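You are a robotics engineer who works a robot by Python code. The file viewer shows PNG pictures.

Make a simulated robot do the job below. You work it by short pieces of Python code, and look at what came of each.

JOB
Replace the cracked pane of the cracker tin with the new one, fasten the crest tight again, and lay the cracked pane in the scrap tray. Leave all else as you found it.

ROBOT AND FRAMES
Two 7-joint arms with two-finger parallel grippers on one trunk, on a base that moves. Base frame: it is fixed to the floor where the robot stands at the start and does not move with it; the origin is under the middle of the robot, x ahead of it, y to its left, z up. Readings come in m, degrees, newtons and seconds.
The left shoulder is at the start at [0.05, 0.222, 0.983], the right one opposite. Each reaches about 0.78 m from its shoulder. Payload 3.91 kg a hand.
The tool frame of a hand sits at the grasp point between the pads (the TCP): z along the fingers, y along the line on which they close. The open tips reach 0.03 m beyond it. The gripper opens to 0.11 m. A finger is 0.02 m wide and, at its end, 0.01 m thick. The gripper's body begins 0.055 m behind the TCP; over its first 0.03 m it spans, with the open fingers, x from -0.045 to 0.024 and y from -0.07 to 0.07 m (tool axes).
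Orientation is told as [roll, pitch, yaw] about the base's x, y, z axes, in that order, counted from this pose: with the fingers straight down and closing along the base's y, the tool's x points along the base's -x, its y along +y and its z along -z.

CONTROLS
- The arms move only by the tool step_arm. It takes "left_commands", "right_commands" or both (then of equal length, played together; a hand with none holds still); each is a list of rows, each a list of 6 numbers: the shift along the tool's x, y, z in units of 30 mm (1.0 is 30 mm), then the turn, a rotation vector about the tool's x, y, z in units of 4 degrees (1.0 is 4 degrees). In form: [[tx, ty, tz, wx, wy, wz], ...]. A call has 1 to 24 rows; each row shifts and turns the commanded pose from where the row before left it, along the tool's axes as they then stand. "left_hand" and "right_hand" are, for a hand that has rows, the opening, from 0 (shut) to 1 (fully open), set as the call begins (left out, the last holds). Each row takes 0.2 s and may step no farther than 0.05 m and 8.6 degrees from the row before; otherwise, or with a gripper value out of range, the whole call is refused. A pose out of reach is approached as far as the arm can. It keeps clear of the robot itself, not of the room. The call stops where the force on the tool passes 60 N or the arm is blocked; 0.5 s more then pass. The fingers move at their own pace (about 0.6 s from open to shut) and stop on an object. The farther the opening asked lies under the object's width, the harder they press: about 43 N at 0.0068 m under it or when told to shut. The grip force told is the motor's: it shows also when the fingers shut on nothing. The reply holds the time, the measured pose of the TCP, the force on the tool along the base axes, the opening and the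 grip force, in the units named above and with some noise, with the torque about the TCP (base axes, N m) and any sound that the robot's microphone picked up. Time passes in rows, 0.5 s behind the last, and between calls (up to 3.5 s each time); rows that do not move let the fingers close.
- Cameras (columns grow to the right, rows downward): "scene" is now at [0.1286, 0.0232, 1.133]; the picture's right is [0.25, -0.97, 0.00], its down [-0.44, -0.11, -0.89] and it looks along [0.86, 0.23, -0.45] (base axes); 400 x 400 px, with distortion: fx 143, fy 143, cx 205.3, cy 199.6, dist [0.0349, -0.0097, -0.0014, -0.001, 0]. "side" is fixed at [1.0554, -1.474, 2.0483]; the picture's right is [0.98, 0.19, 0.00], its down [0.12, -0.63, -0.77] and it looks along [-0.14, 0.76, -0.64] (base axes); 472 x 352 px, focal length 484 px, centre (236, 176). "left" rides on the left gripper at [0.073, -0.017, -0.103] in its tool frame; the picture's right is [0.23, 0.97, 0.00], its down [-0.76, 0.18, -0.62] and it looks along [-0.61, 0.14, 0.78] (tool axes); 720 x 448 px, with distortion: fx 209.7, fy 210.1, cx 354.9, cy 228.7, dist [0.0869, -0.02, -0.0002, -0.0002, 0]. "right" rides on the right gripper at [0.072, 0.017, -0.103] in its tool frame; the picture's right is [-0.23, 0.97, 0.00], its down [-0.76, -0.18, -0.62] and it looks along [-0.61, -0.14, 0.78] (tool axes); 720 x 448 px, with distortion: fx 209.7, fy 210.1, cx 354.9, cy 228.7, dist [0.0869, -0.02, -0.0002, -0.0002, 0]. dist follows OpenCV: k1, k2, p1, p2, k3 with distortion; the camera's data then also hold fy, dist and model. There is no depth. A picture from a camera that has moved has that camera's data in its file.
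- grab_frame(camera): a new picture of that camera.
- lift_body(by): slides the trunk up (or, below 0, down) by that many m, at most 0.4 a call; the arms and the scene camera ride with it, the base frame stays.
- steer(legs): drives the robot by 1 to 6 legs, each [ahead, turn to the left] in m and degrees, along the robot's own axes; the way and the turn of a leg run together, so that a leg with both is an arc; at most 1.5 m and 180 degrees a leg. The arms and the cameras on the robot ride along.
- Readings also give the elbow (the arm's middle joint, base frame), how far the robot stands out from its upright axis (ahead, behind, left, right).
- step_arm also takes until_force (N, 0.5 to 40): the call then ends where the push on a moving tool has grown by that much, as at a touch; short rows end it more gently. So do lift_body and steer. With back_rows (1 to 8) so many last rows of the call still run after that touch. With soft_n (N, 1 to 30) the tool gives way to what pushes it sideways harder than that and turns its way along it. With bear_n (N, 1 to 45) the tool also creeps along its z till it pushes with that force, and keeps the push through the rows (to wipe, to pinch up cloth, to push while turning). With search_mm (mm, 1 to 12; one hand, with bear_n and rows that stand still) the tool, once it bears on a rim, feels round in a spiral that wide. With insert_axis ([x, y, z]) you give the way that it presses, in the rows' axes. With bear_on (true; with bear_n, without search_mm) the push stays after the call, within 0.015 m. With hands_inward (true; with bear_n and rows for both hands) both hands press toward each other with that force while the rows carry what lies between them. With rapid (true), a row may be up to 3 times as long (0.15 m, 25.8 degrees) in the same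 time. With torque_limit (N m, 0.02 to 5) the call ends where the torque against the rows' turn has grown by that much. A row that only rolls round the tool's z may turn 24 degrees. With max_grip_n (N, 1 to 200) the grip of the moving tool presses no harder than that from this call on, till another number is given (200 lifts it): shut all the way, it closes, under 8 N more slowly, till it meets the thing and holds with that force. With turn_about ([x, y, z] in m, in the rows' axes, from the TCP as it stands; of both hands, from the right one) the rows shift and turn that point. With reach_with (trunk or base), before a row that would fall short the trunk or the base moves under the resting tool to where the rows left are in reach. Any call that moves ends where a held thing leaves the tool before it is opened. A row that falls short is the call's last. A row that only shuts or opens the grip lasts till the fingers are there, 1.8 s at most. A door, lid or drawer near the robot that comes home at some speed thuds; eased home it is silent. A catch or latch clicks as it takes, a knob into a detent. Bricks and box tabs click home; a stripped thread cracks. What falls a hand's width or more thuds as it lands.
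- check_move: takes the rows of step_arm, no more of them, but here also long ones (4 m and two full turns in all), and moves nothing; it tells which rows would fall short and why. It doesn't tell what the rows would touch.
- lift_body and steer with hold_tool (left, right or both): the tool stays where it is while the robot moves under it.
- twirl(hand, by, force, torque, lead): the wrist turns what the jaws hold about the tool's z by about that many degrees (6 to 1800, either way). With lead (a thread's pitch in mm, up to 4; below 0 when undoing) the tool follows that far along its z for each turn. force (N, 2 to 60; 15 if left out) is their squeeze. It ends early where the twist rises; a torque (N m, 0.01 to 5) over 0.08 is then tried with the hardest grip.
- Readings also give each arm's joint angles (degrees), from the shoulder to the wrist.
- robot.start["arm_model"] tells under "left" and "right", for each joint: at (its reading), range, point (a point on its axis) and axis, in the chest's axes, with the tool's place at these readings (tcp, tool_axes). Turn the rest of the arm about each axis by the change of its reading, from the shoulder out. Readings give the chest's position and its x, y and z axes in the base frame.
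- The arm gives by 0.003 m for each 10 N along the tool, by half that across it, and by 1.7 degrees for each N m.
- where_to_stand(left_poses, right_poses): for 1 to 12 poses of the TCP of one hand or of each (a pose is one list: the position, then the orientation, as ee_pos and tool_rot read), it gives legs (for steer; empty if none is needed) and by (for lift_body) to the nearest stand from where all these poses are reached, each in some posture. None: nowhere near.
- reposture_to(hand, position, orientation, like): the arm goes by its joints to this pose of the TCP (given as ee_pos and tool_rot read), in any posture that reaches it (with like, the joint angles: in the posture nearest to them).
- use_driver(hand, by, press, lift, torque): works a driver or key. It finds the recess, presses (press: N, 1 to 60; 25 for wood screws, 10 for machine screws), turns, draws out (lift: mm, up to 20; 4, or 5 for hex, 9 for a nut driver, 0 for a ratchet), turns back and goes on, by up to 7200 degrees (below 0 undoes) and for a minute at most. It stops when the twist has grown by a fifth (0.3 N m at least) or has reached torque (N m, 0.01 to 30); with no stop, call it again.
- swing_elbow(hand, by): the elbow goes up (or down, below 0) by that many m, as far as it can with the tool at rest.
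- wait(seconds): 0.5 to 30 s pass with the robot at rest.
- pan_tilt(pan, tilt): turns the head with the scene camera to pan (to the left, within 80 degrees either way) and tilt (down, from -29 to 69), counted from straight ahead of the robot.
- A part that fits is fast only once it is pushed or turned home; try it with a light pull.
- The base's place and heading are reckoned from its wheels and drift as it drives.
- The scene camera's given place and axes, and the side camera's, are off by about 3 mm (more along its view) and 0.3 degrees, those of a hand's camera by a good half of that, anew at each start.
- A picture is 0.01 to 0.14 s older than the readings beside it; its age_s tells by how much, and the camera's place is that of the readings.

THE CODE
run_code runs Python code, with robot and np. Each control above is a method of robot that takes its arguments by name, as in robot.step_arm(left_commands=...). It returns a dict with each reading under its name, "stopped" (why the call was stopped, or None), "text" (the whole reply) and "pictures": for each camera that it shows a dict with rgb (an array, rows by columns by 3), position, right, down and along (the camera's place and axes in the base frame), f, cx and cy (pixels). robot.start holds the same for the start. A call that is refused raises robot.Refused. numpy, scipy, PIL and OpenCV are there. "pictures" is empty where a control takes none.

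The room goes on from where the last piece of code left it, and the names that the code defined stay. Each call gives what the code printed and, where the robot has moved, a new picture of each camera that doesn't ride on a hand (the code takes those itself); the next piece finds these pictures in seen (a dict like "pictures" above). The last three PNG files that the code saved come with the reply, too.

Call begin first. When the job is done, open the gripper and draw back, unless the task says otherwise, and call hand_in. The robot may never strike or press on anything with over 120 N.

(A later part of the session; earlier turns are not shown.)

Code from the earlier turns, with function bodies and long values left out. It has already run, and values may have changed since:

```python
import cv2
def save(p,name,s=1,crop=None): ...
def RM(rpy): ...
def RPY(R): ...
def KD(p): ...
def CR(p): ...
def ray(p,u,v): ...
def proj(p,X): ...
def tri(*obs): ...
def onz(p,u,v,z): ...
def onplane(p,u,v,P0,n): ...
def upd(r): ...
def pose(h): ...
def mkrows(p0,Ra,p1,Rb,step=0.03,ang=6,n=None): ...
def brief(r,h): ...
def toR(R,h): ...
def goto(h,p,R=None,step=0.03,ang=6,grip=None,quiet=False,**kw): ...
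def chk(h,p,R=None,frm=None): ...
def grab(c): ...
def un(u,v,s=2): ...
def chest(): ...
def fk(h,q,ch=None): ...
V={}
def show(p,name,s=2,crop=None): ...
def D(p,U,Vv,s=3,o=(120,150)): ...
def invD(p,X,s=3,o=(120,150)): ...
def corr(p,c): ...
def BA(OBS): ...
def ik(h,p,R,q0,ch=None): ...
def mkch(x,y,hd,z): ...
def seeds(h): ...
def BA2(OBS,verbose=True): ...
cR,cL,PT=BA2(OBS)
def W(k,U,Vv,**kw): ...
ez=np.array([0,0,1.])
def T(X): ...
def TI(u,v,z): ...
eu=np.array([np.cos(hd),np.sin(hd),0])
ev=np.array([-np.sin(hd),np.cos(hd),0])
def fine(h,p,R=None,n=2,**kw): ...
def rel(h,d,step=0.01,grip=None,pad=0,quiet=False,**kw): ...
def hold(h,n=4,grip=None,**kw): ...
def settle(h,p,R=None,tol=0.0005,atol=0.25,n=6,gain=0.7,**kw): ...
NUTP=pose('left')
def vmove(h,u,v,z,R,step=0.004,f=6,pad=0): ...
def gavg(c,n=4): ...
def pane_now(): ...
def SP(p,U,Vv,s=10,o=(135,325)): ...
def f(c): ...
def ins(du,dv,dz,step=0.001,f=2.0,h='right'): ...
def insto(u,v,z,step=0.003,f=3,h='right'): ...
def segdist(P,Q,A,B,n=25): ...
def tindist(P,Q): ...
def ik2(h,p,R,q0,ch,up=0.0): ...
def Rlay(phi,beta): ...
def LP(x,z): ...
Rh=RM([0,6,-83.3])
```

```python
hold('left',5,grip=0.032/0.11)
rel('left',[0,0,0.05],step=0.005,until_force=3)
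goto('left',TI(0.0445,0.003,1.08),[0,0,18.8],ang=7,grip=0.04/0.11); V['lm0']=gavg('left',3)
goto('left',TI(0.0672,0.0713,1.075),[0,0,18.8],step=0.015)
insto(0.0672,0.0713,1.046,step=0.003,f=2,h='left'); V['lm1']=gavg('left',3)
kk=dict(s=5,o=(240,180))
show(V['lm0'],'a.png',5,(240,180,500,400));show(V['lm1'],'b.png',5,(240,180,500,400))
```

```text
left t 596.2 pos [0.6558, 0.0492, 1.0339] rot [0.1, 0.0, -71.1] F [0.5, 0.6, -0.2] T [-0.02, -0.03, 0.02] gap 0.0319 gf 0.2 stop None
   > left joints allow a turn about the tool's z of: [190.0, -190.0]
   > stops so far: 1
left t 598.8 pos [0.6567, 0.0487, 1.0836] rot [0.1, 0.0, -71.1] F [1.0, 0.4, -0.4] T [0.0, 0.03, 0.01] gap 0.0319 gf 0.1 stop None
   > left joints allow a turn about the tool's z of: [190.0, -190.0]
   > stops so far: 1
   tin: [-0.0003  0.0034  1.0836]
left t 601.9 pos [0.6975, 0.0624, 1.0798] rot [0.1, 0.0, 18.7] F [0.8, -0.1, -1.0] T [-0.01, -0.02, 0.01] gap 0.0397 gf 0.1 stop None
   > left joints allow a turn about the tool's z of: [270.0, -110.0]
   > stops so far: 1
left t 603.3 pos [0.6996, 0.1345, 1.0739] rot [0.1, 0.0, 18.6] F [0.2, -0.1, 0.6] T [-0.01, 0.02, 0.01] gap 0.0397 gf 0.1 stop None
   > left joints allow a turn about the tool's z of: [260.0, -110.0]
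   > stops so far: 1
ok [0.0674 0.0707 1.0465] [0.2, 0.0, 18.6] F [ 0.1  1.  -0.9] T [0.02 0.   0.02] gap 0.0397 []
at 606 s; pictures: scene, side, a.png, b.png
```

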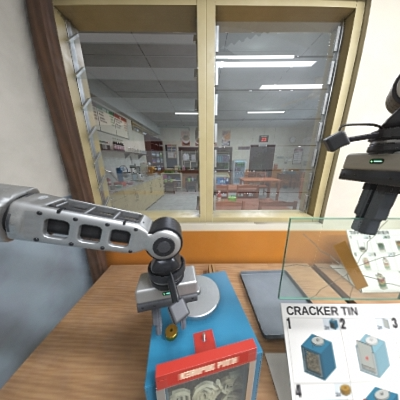

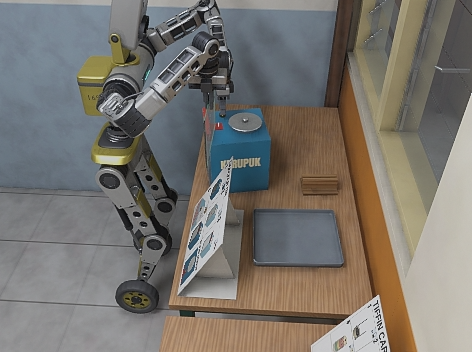

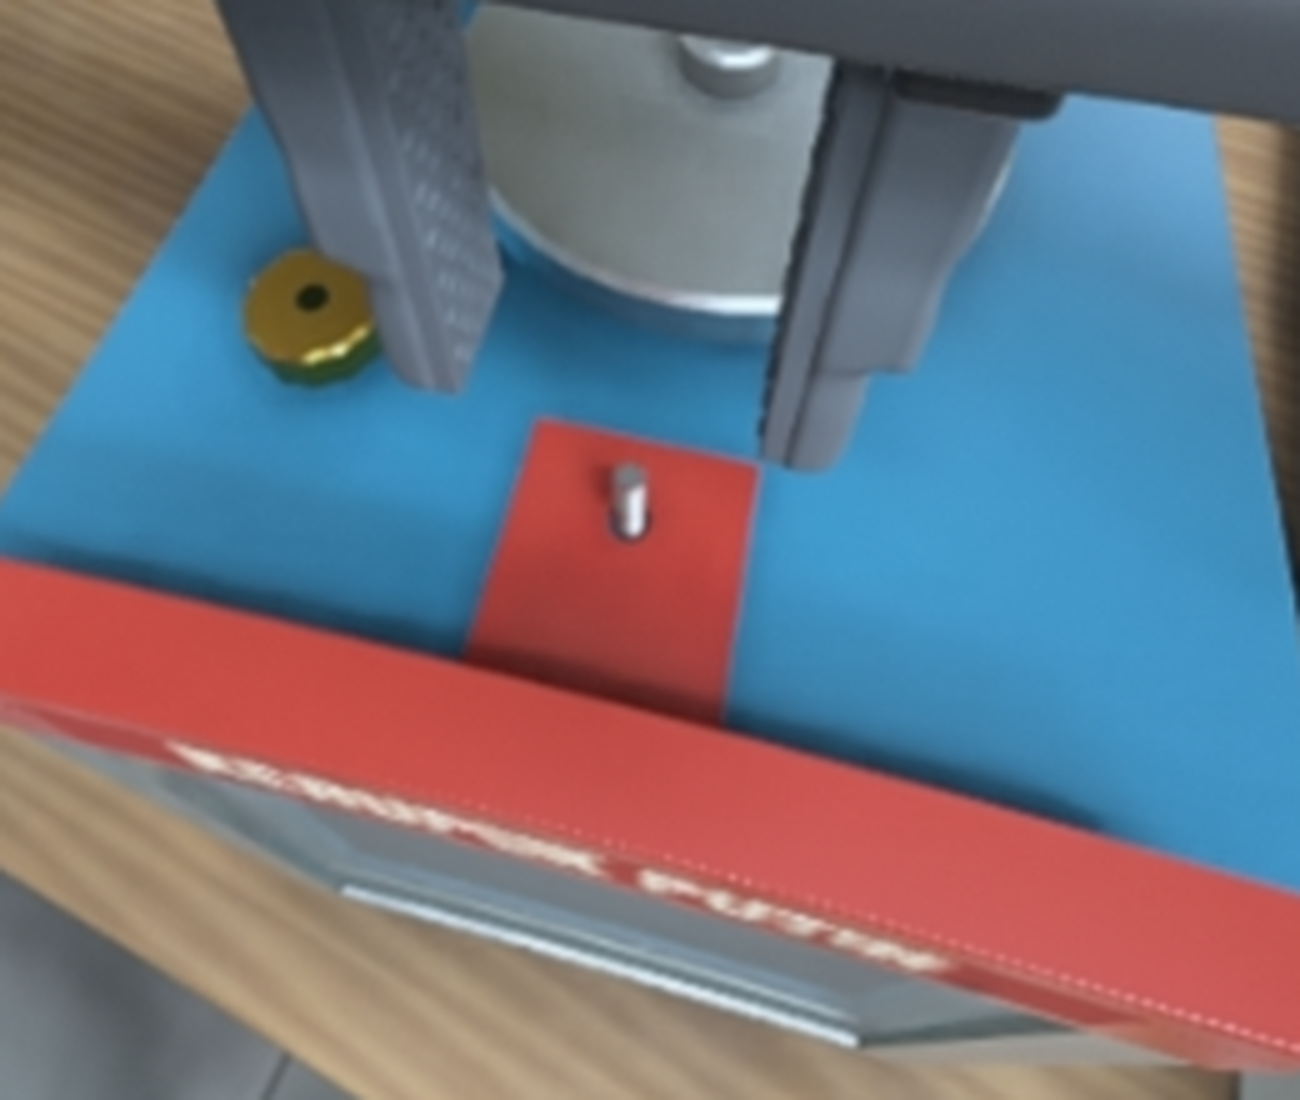

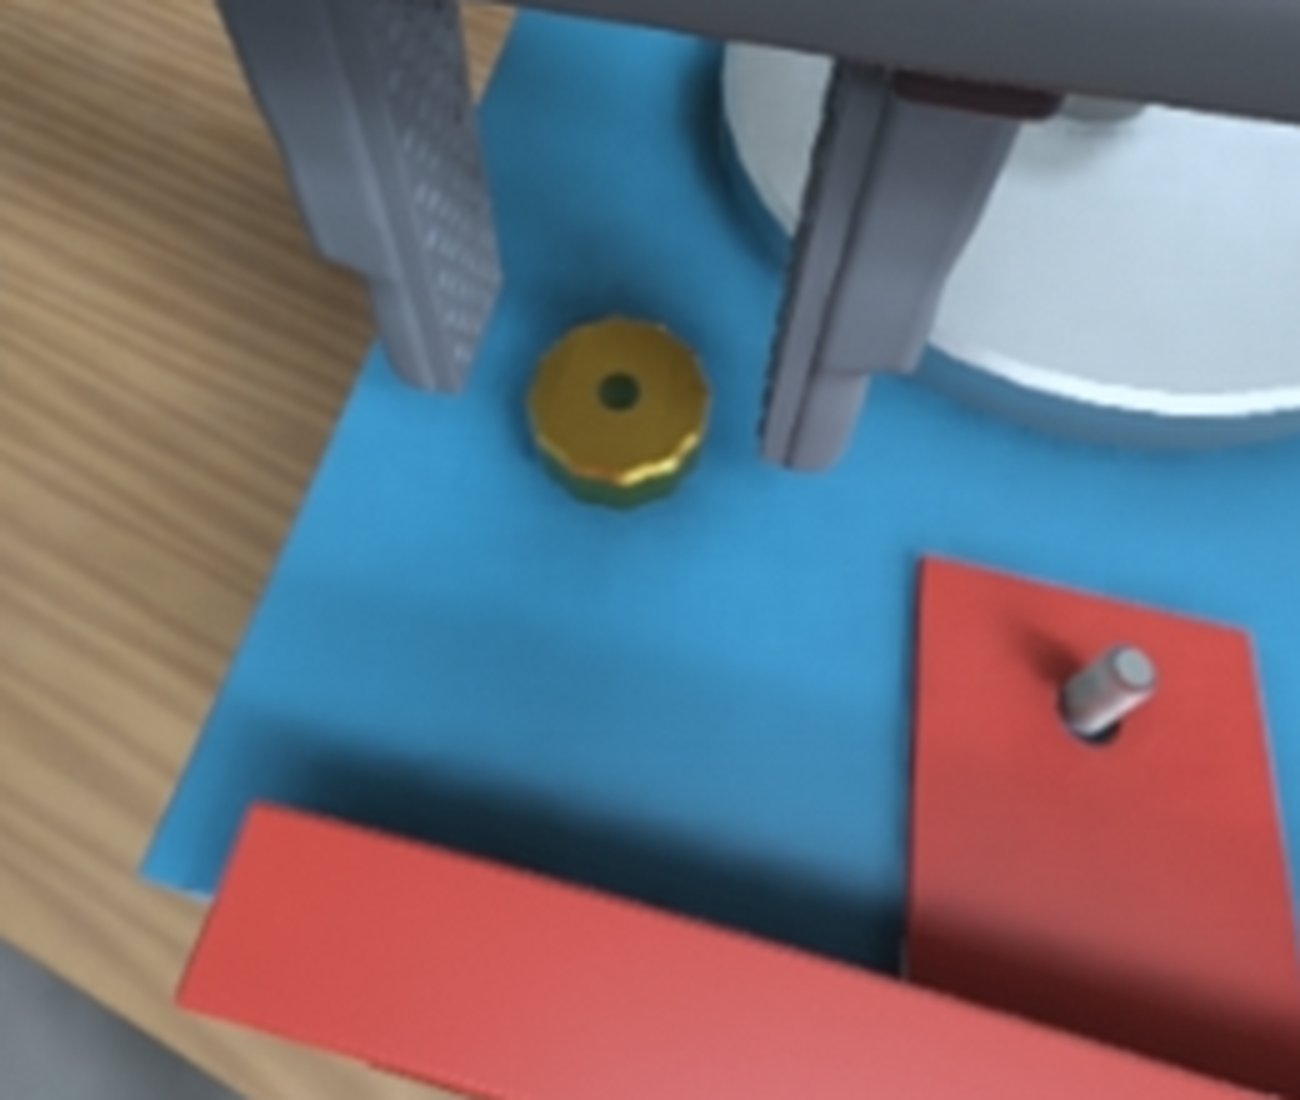

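```python
X,e=tri(W('lm0',628,474,**kk),W('lm1',1131,665,**kk)); print('stud',T(X),e)
X,e=tri(W('lm0',312,297,**kk),W('lm1',619,391,**kk)); print('nut',T(X),e)
print('stud',T(onz(*W('lm0',628,474,**kk),1.0112)),'nut',T(onz(*W('lm1',619,391,**kk),1.007)),'old nut',T(onz(*W('ln7',622,323,**kk),1.007)),T(NUTP[0]))
n=T(onz(*W('lm1',619,391,**kk),1.007))-T(onz(*W('ln7',622,323,**kk),1.007))+T(NUTP[0]); print(n)
insto(n[0],n[1],1.0255,step=0.002,f=2,h='left')
settle('left',TI(n[0],n[1],1.0250),[0,0,18.8],tol=0.0008,atol=0.4,n=5)
V['lm2']=gavg('left',2); show(V['lm2'],'b.png',5,(240,180,500,400))
```

```text
stud [0.0445 0.0023 1.0102] [0.0003, 0.0003]
nut [0.0695 0.0723 1.0041] [0.0004, 0.0004]
stud [0.0444 0.0022 1.0112] nut [0.0676 0.072  1.007 ] old nut [0.0598 0.0813 1.007 ] [0.0609 0.0821 1.0251]
[0.0687 0.0728 1.0251]
ok [0.0685 0.0742 1.0257] [0.2, 0.0, 18.6] F [-0.1  0.3  0.8] T [-0.   -0.01  0.  ] gap 0.0397 []
   settle [-0.9  0.8 -0.6] [0.2, 0.0, 18.7]
   settle [-0.2 -0.4  0.6] [-0.2, 0.2, 19.0]
at 611 s; pictures: scene, side, b.png
```

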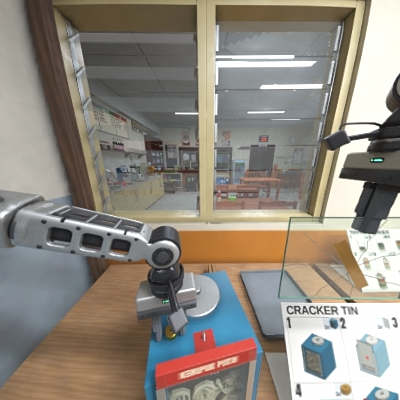

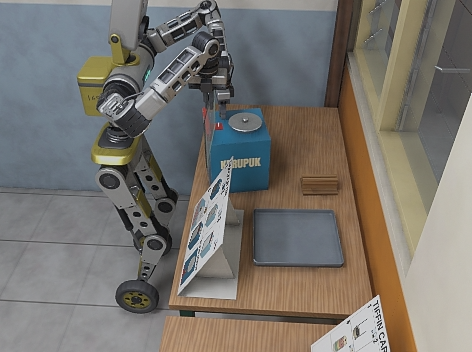

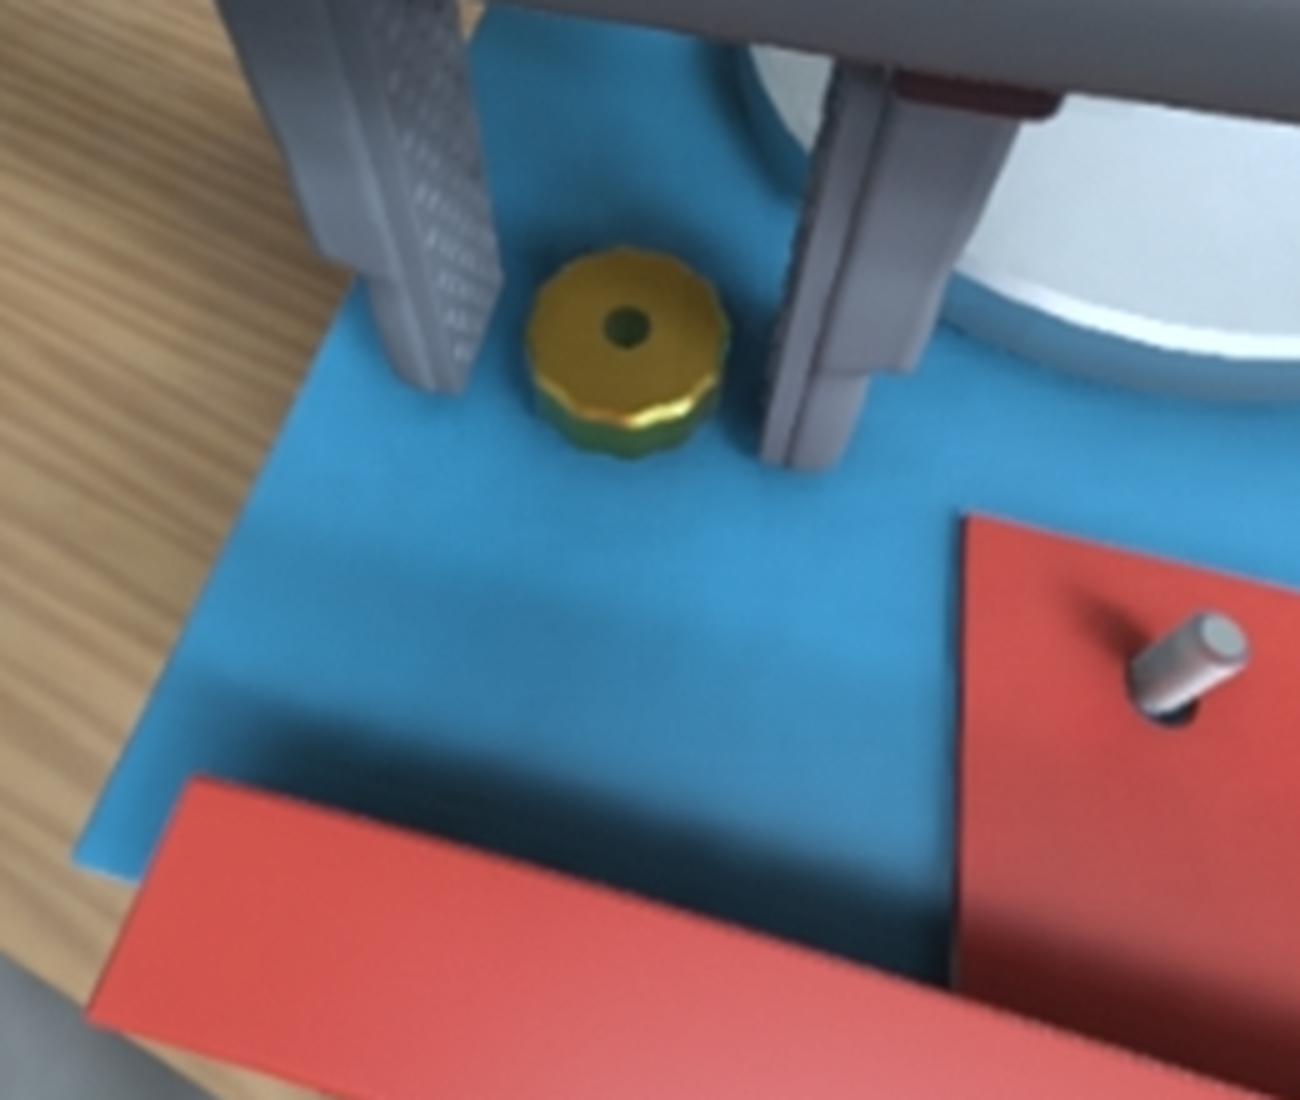

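```python
hold('left',9,grip=0,max_grip_n=20)
rel('left',[0,0,0.04],step=0.005)
goto('left',TI(0.0455,0.003,1.062),[0,0,18.8],step=0.01)
settle('left',TI(0.0455,0.003,1.053),[0,0,18.8],tol=0.0008,atol=0.3,n=6)
V['lm3']=gavg('left',2); show(V['lm3'],'a.png',5,(240,180,500,400))
r=insto(0.0455,0.003,1.0335,step=0.0009,f=2.5,h='left')
V['lm4']=gavg('left',2); show(V['lm4'],'b.png',5,(240,180,500,400))
```

```text
left t 613.5 pos [0.7013, 0.135, 1.0245] rot [0.0, 0.2, 19.0] F [0.1, 0.3, -0.6] T [0.02, -0.01, -0.03] gap 0.0271 gf 21.0 stop None
   > left joints allow a turn about the tool's z of: [260.0, -100.0]
   > stops so far: 1
left t 615.6 pos [0.7003, 0.136, 1.0654] rot [-0.1, 0.1, 19.0] F [0.3, -0.2, 0.5] T [0.0, -0.01, 0.01] gap 0.0271 gf 20.8 stop None
   > left joints allow a turn about the tool's z of: [260.0, -110.0]
   > stops so far: 1
   tin: [0.0691 0.072  1.0654]
left t 617.6 pos [0.6991, 0.0628, 1.0617] rot [0.1, 0.2, 19.0] F [0.4, -0.5, -0.7] T [-0.02, 0.02, -0.03] gap 0.0271 gf 21.0 stop None
   > left joints allow a turn about the tool's z of: [270.0, -110.0]
   > stops so far: 1
   settle [ 0.6 -0.6  2.3] [-0.1, -0.2, 18.4]
   settle [-0.7  1.8  1.5] [-0.1, -0.2, 19.0]
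   settle [ 0.2 -1.4 -0.2] [0.0, 0.3, 18.9]
   settle [0.  0.2 0.1] [-0.1, -0.3, 18.4]
   settle [ 0.7  0.7 -0.3] [0.0, 0.3, 18.9]
   settle [ 0.2 -0.3  0. ] [-0.1, -0.3, 19.0]
ok [0.0449 0.0029 1.0333] [-0.1, -0.2, 19.0] F [ 0.3  0.1 -2.1] T [-0.01  0.01  0.  ] gap 0.0271 []
at 627 s; pictures: scene, side, a.png, b.png
```

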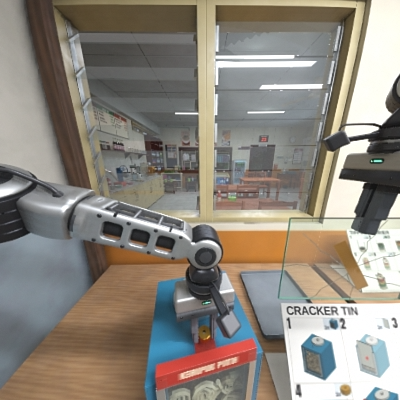

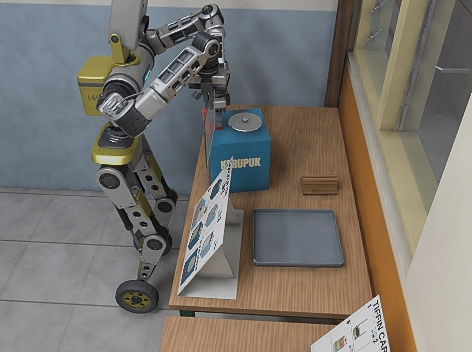

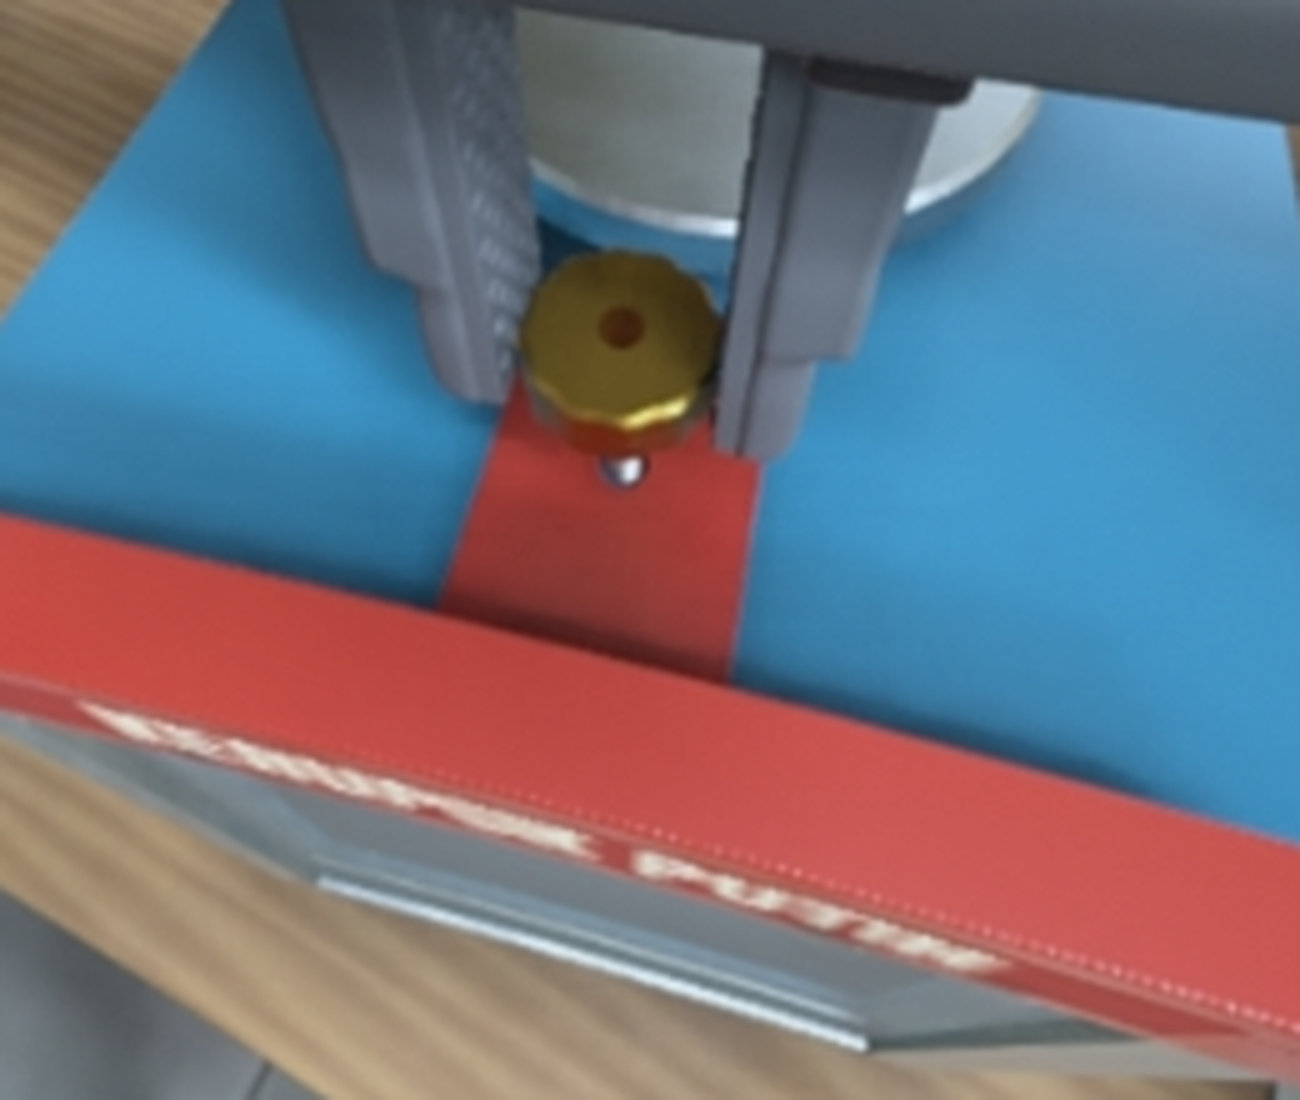

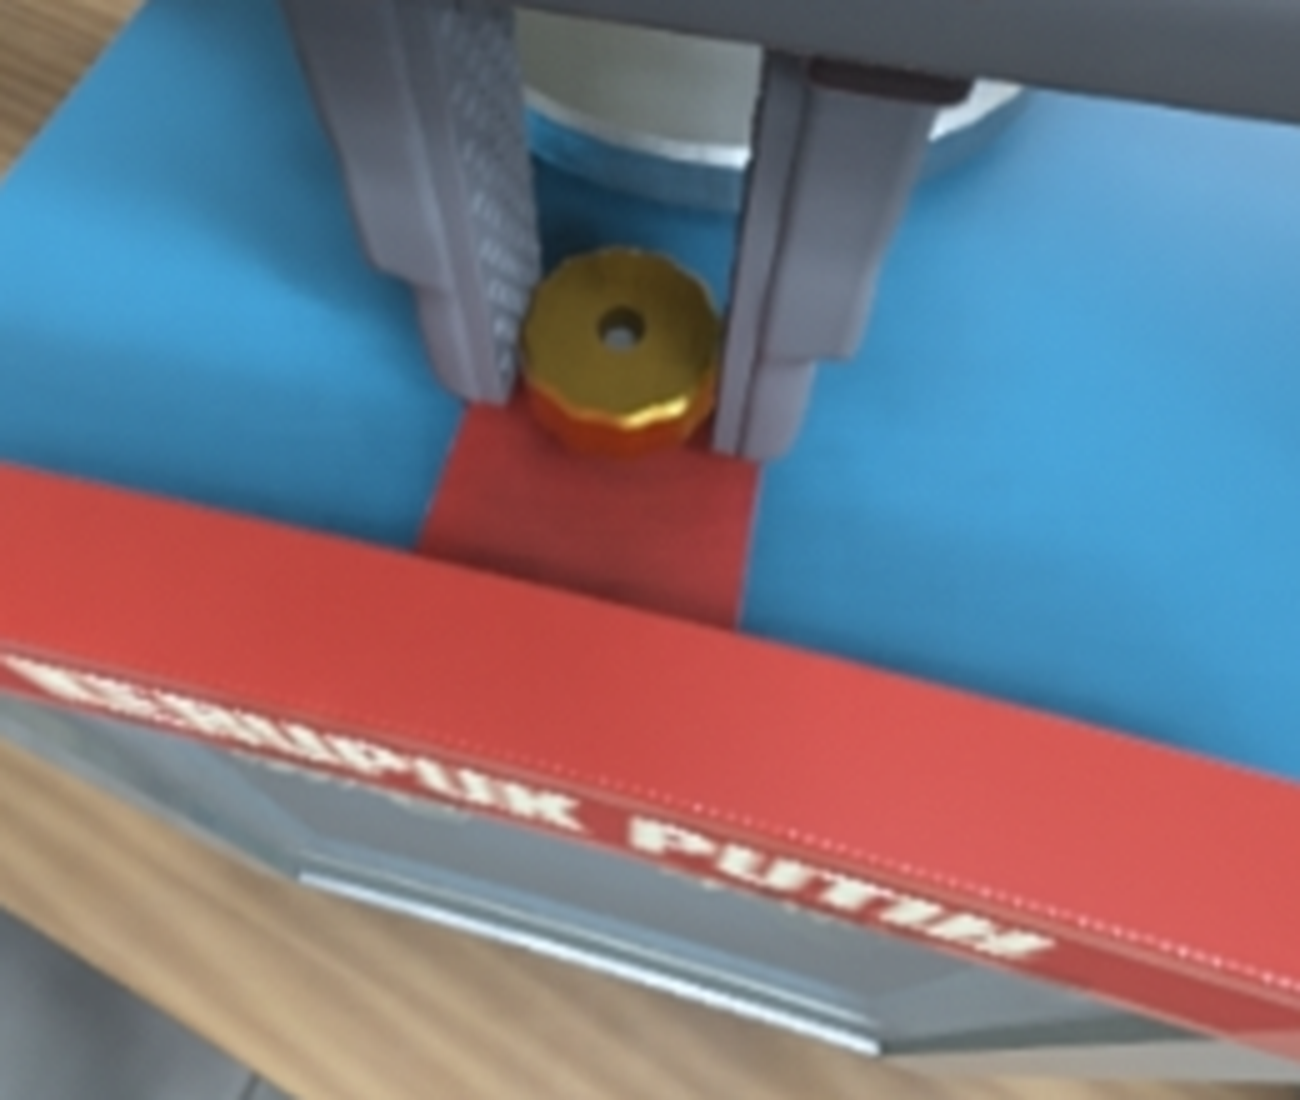

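```python
goto('right',[0.76,-0.26,1.26],Rh,step=0.01)
r=ins(0,0,-0.003,step=0.0004,f=2.5,h='left')
r=upd(robot.twirl(hand='left',by=720,force=15,lead=1.0)); brief(r,'left'); print(T(r['left_ee_pos']),r['left_joint angles'])
V['lm5']=gavg('left',2); show(V['lm5'],'b.png',5,(240,180,500,400))
```

```text
right t 628.7 pos [0.7607, -0.2599, 1.2602] rot [-0.3, 5.9, -83.1] F [-0.3, -0.3, -2.7] T [-0.04, 0.03, 0.04] gap 0.0026 gf 43.2 stop None
   > right joints allow a turn about the tool's z of: [240.0, -110.0]
   > stops so far: 1
STOP [0.0465 0.0029 1.0311] [-0.2, -0.2, 19.0] F [ 1.6 -2.9  0. ] T [ 0.    0.01 -0.03] gap 0.0271 []
left t 668.3 pos [0.6996, 0.063, 1.0304] rot [0.6, 0.2, -161.3] F [-0.1, -0.2, -0.1] T [0.02, -0.02, -0.03] gap 0.0424 gf 0.0 stop None
   > stops so far: 1
   > fingers rolled: 720.0
   > strokes: 5
[0.0449 0.0031 1.0304] [79.7, 15.4, -76.2, 105.0, 82.7, -102.6, -80.3]
at 668 s; pictures: scene, side, b.png
```

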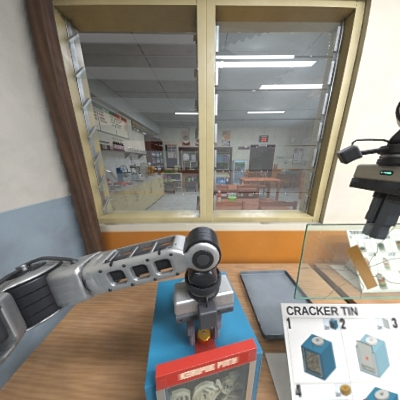

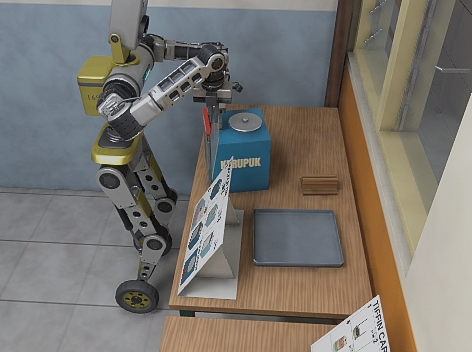

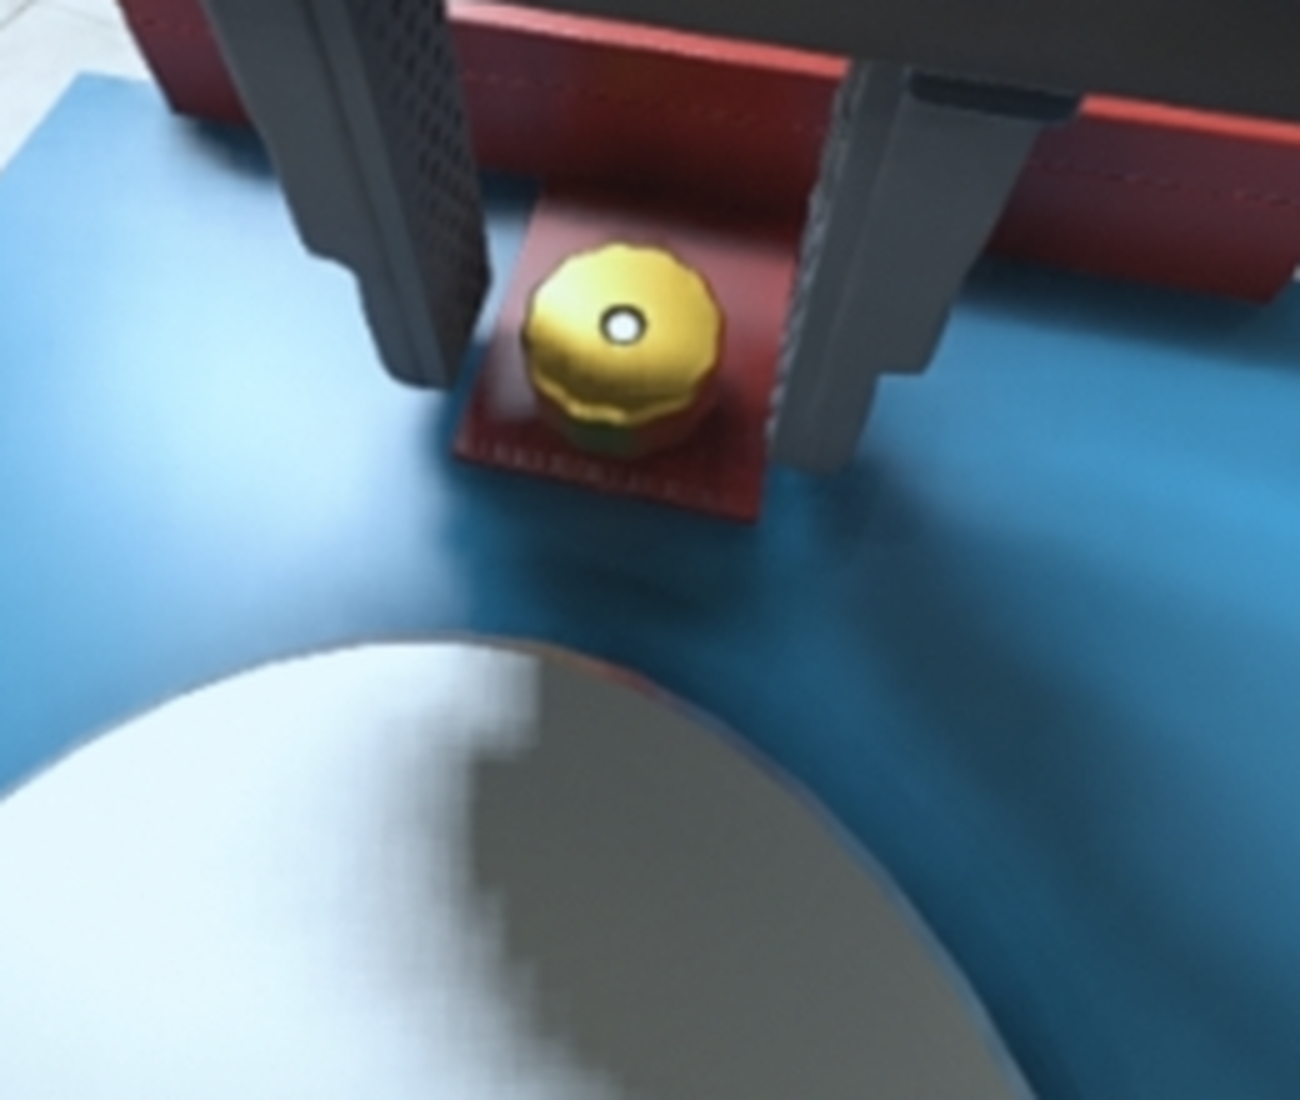

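```python
r=upd(robot.twirl(hand='left',by=900,force=15,lead=1.0,torque=0.2)); brief(r,'left'); print(T(r['left_ee_pos']),r['left_joint angles'])
V['lm6']=gavg('left',2); show(V['lm6'],'b.png',5,(240,180,500,400))
```

```text
left t 729.8 pos [0.7015, 0.0627, 1.0264] rot [0.5, -0.1, -176.8] F [-0.2, 0.1, -0.8] T [-0.04, 0.0, 0.01] gap 0.0423 gf 0.1 stop the twist at the wrist rose to the torque asked for
   > stops so far: 1
   > fingers rolled: 747.0
   > strokes: 7
   > stopped: the twist at the wrist rose to the torque asked for
[0.0466 0.0022 1.0264] [75.3, 14.3, -72.1, 104.5, 79.3, -106.4, -96.9]
at 730 s; pictures: scene, side, b.png
```

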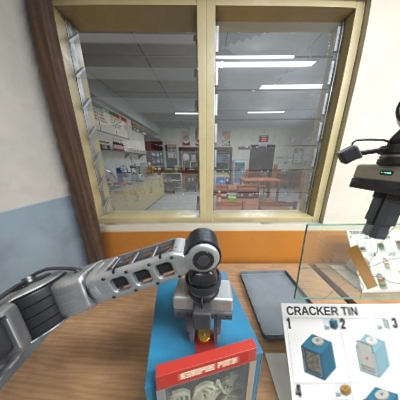

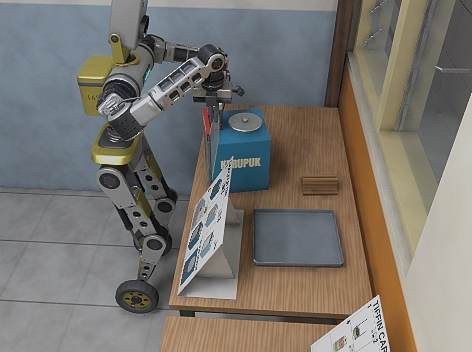

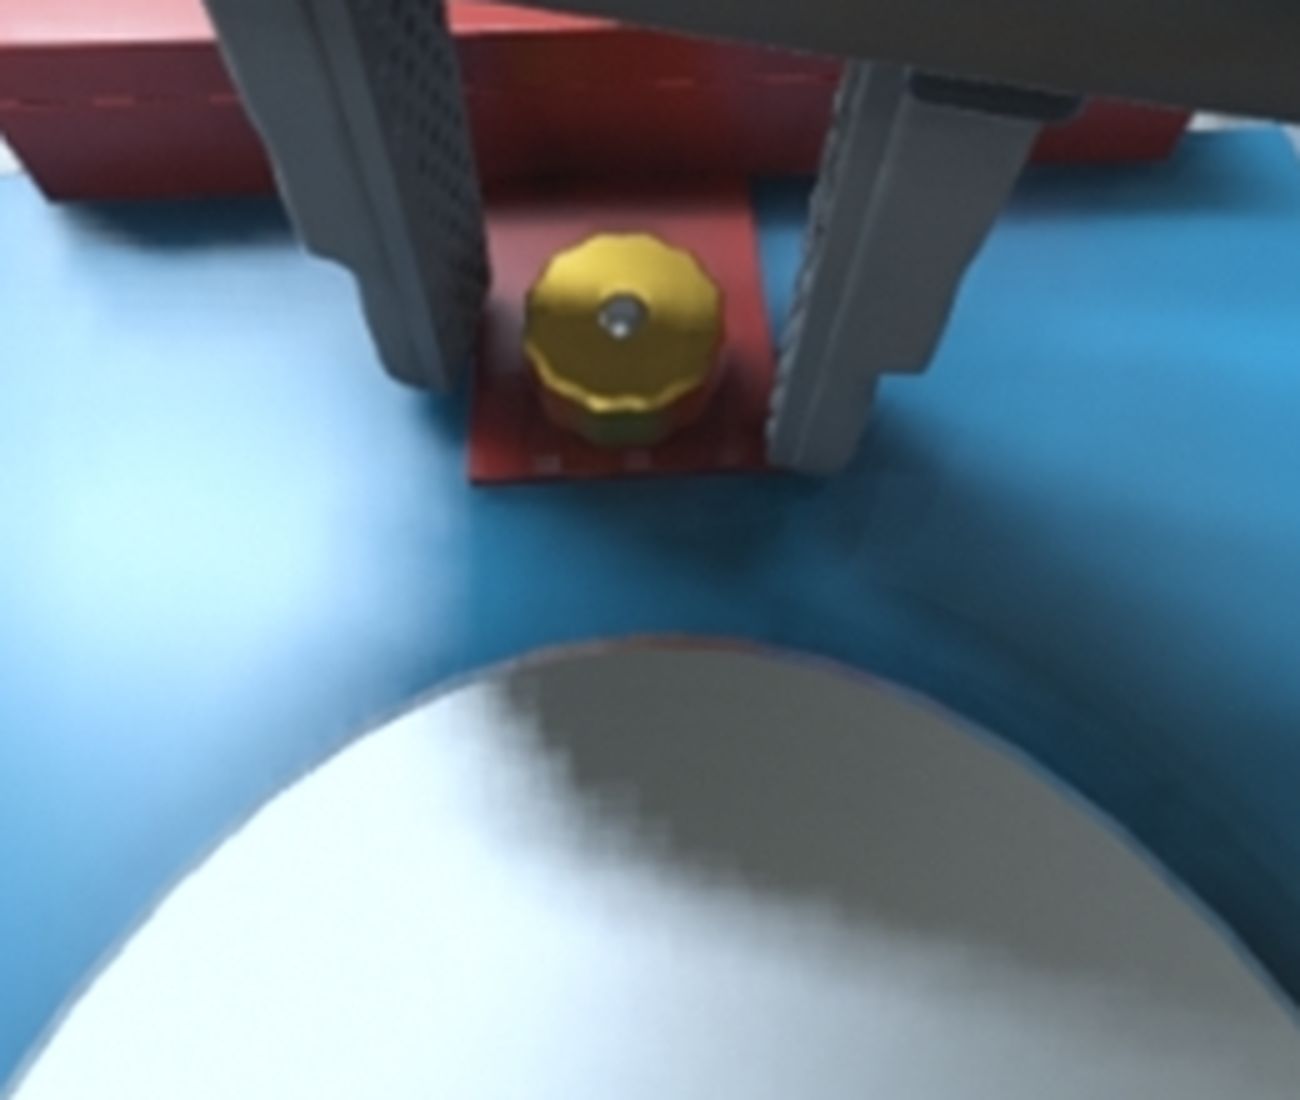

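```python
p0,Ra=pose('left')
rel('left',TI(0.0455,0.0028,1.0275)-p0,step=0.001)
hold('left',9,grip=0,max_grip_n=40)
for i in range(10):
    r=upd(robot.step_arm(left_commands=[[0,0,0,0,0,0.25]]+[[0]*6]*3)); r=upd(robot.wait(seconds=0.5))
    print(r['left_tool_rot'],r['left_wrist_torque'],r['left_wrist_force'],r['left_finger_gap'],[l for l in r['text'].split('\n') if 'sound' in l or 'heard' in l])
    if r['left_wrist_torque'][2]>0.2: break
```

```text
left t 730.6 pos [0.6998, 0.0625, 1.0277] rot [0.6, -0.1, -176.7] F [-0.1, 0.9, 0.1] T [0.03, 0.0, -0.01] gap 0.0423 gf 0.1 stop None
   > left joints allow a turn about the tool's z of: [70.0, -270.0]
   > stops so far: 1
   tin: [0.045  0.0026 1.0277]
left t 732.7 pos [0.6996, 0.0618, 1.0268] rot [0.6, -0.1, -176.7] F [-1.4, 0.4, 0.3] T [0.02, 0.04, -0.01] gap 0.0261 gf 43.1 stop None
   > left joints allow a turn about the tool's z of: [70.0, -270.0]
   > stops so far: 1
[0.5, -0.1, -177.3] [0.0, 0.03, 0.06] [-1.2, -0.2, 0.3] 0.026 []
[0.5, -0.2, -178.7] [-0.02, 0.01, 0.06] [0.1, 0.9, 0.6] 0.026 []
[0.4, -0.2, -179.4] [-0.01, 0.02, 0.07] [0.6, 0.2, 0.6] 0.026 []
[0.4, -0.1, 179.5] [-0.02, 0.02, 0.07] [-0.7, 0.6, 0.2] 0.026 []
[0.5, -0.3, 178.8] [-0.02, 0.02, 0.09] [0.5, 0.6, 0.2] 0.026 []
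[0.5, -0.3, 177.5] [-0.01, -0.01, 0.04] [-1.1, -0.2, 0.1] 0.026 []
[0.4, -0.1, 176.5] [0.01, -0.07, 0.06] [-0.6, 0.0, 0.3] 0.026 []
[0.4, -0.1, 175.6] [0.01, -0.01, 0.07] [-0.9, -0.1, 0.6] 0.026 []
[0.4, 0.0, 174.6] [0.02, -0.05, 0.04] [-0.7, -0.3, -0.1] 0.026 []
[0.4, -0.1, 173.7] [0.06, -0.03, 0.1] [0.7, -1.8, -0.7] 0.026 []
at 747 s; pictures: scene, side
```

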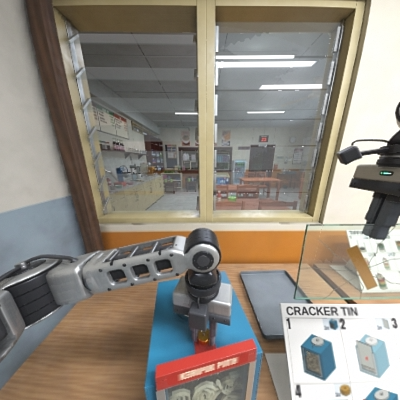

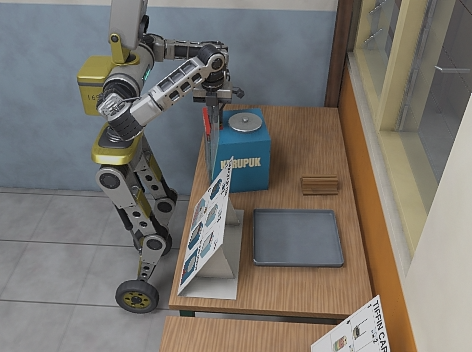

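```python
V['lm7']=gavg('left',2)
r=upd(robot.step_arm(left_commands=[[0,0,0,0,0,0.4]]*20,torque_limit=0.22)); brief(r,'left')
r=upd(robot.wait(seconds=0.5)); print(r['left_wrist_torque'])
V['lm8']=gavg('left',2)
def topdown(p,c,z,half=0.035,n=560,cc=None):
    g=np.linspace(-half,half,n); A,B=np.meshgrid(g,g)
    X=np.array(c)[None,:]*[1,1,0]+(-B.ravel())[:,None]*eu+(-A.ravel())[:,None]*ev+ez*z
    uv=proj(corr(p,cL if cc is None else cc),X).astype(np.float32).reshape(n,n,2)
    return cv2.remap(p['rgb'],uv[...,0],uv[...,1],cv2.INTER_CUBIC)
save(np.hstack([topdown(V[k],TI(0.0445,0.0025,0),1.0095,n=460) for k in ('lm6','lm7','lm8')]),'a.png')
```

```text
left t 751.9 pos [0.6997, 0.062, 1.0268] rot [0.3, 0.1, 154.0] F [-0.5, 0.1, 0.1] T [0.0, 0.04, -0.05] gap 0.026 gf 42.8 stop stopped in row 14 (left hand): the torque grew by the amount asked; the commanded pose is now the measured one
   > left joints allow a turn about the tool's z of: [40.0, -300.0]
   > stops so far: 1
   > stopped in row 14 (left hand): the torque grew by the amount asked; the commanded pose is now the measured one
[-0.04, 0.01, -0.02]
at 752 s; pictures: scene, side, a.png
```

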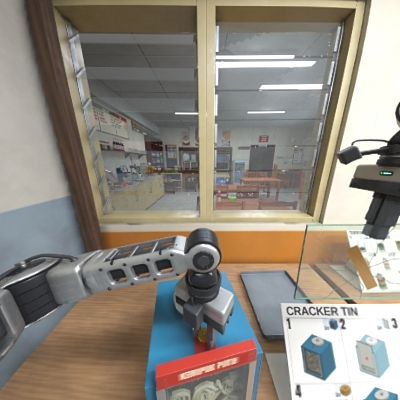

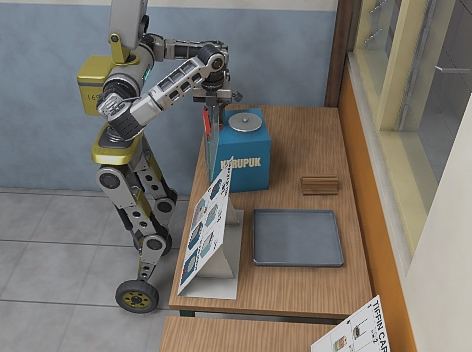

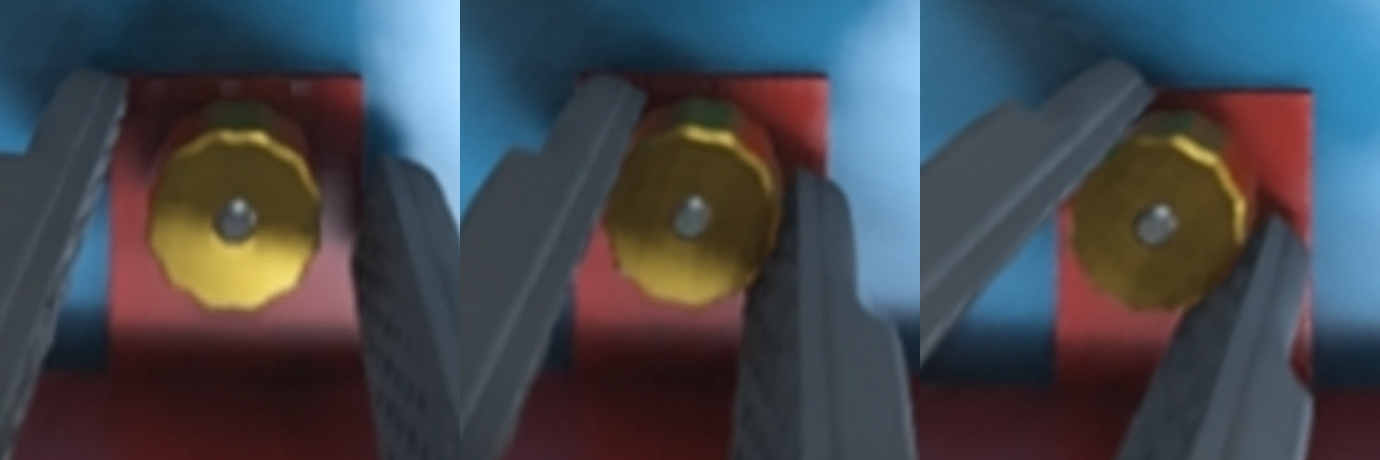

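```python
for i in range(6):
    r=upd(robot.step_arm(left_commands=[[0,0,0,0,0,0.25]]+[[0]*6]*2))
    print(r['left_tool_rot'],r['left_wrist_torque'],r['left_wrist_force'],r['left_finger_gap'],[l for l in r['text'].split('\n') if 'sound' in l or 'heard' in l])
    if r['left_wrist_torque'][2]>0.22: break
r=upd(robot.wait(seconds=1)); print(r['left_tool_rot'],r['left_wrist_torque'])
```

```text
[0.3, 0.1, 153.7] [-0.02, -0.03, 0.21] [-1.2, 0.3, -1.1] 0.026 []
[0.2, 0.0, 152.7] [0.0, 0.03, 0.21] [0.2, 0.8, 1.0] 0.026 []
[0.3, 0.0, 151.8] [-0.01, -0.02, 0.23] [-0.9, 0.8, 0.4] 0.026 []
[0.3, 0.0, 151.4] [0.0, 0.03, 0.1]
at 756 s; pictures: scene, side
```

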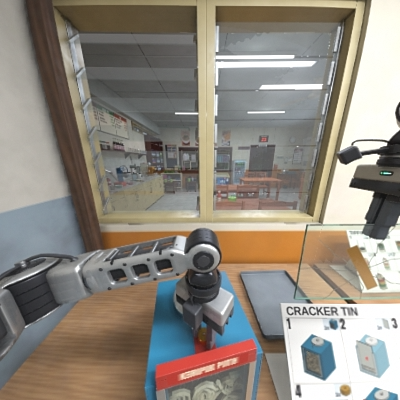

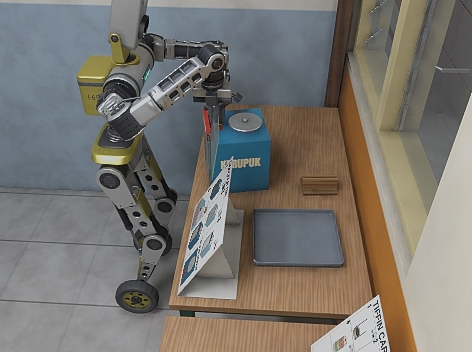

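```python
r=upd(robot.step_arm(left_commands=[[0,0,0,0,0,0.1]]*1+[[0]*6]*1))
r=upd(robot.wait(seconds=3)); print(r['left_tool_rot'],r['left_wrist_torque'])
r=upd(robot.step_arm(left_commands=[[0,0,0,0,0,0.25]]*14,torque_limit=0.28)); brief(r,'left')
hold('left',5,grip=0.034/0.11)
V['lm9']=gavg('left',2)
rel('left',[0,0,0.055],step=0.005,until_force=3)
goto('left',[0.68,0.10,1.11],[0,0,-180],ang=8)
goto('left',[0.69,0.06,1.09],[0,0,-72],ang=8,grip=1.0); V['lz1']=gavg('left',2)
goto('left',[0.675,0.135,1.075],[0,-38,-72],ang=6)
goto('left',[0.675,0.135,1.058],[0,-38,-72],step=0.005,until_force=3); V['lz2']=gavg('left',2)
save(np.vstack([np.rot90(V[k]['rgb'],2)[205:375,300:470] for k in ('l3','lz2')]).reshape(2,170,170,3).transpose(1,0,2,3).reshape(170,340,3).copy(),'a.png',4.2)
```

```text
[0.3, 0.0, 151.1] [0.0, 0.0, 0.06]
left t 764.8 pos [0.6998, 0.0621, 1.0267] rot [0.2, 0.0, 137.8] F [0.6, 0.1, 0.7] T [-0.01, 0.05, 0.33] gap 0.026 gf 43.3 stop None
   > left joints allow a turn about the tool's z of: [30.0, -310.0]
   > stops so far: 1
left t 766.2 pos [0.6979, 0.0619, 1.0267] rot [0.2, 0.0, 137.0] F [-0.4, 0.6, 0.2] T [0.01, -0.01, -0.02] gap 0.0339 gf 0.0 stop None
   > left joints allow a turn about the tool's z of: [30.0, -310.0]
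   > stops so far: 1
left t 768.9 pos [0.7013, 0.0642, 1.0818] rot [0.2, 0.0, 137.1] F [-0.8, -0.3, -0.2] T [-0.05, 0.0, 0.02] gap 0.0339 gf 0.0 stop None
   > left joints allow a turn about the tool's z of: [30.0, -350.0]
   > stops so far: 1
   tin: [0.0469 0.0037 1.0818]
left t 770.5 pos [0.6782, 0.0986, 1.1105] rot [0.2, 0.3, 179.9] F [0.1, 0.1, 0.4] T [-0.04, 0.0, -0.01] gap 0.0339 gf 0.1 stop None
   > left joints allow a turn about the tool's z of: [70.0, -310.0]
   > stops so far: 1
left t 773.7 pos [0.6909, 0.0599, 1.0894] rot [-0.2, 0.3, -72.2] F [0.7, -0.8, 0.5] T [-0.02, 0.0, 0.02] gap 0.1096 gf 0.0 stop None
   > left joints allow a turn about the tool's z of: [180.0, -200.0]
   > stops so far: 1
left t 775.5 pos [0.6729, 0.1352, 1.0738] rot [0.5, -38.3, -72.4] F [-0.3, -1.1, 0.8] T [-0.02, 0.0, -0.01] gap 0.1096 gf 0.1 stop None
   > left joints allow a turn about the tool's z of: [160.0, -170.0]
   > stops so far: 1
left t 776.8 pos [0.676, 0.1338, 1.0592] rot [-0.7, -37.8, -71.5] F [-0.4, 0.1, 0.0] T [0.02, 0.04, -0.03] gap 0.1096 gf 0.1 stop None
   > left joints allow a turn about the tool's z of: [160.0, -170.0]
   > stops so far: 1
at 777 s; pictures: scene, side, a.png
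```

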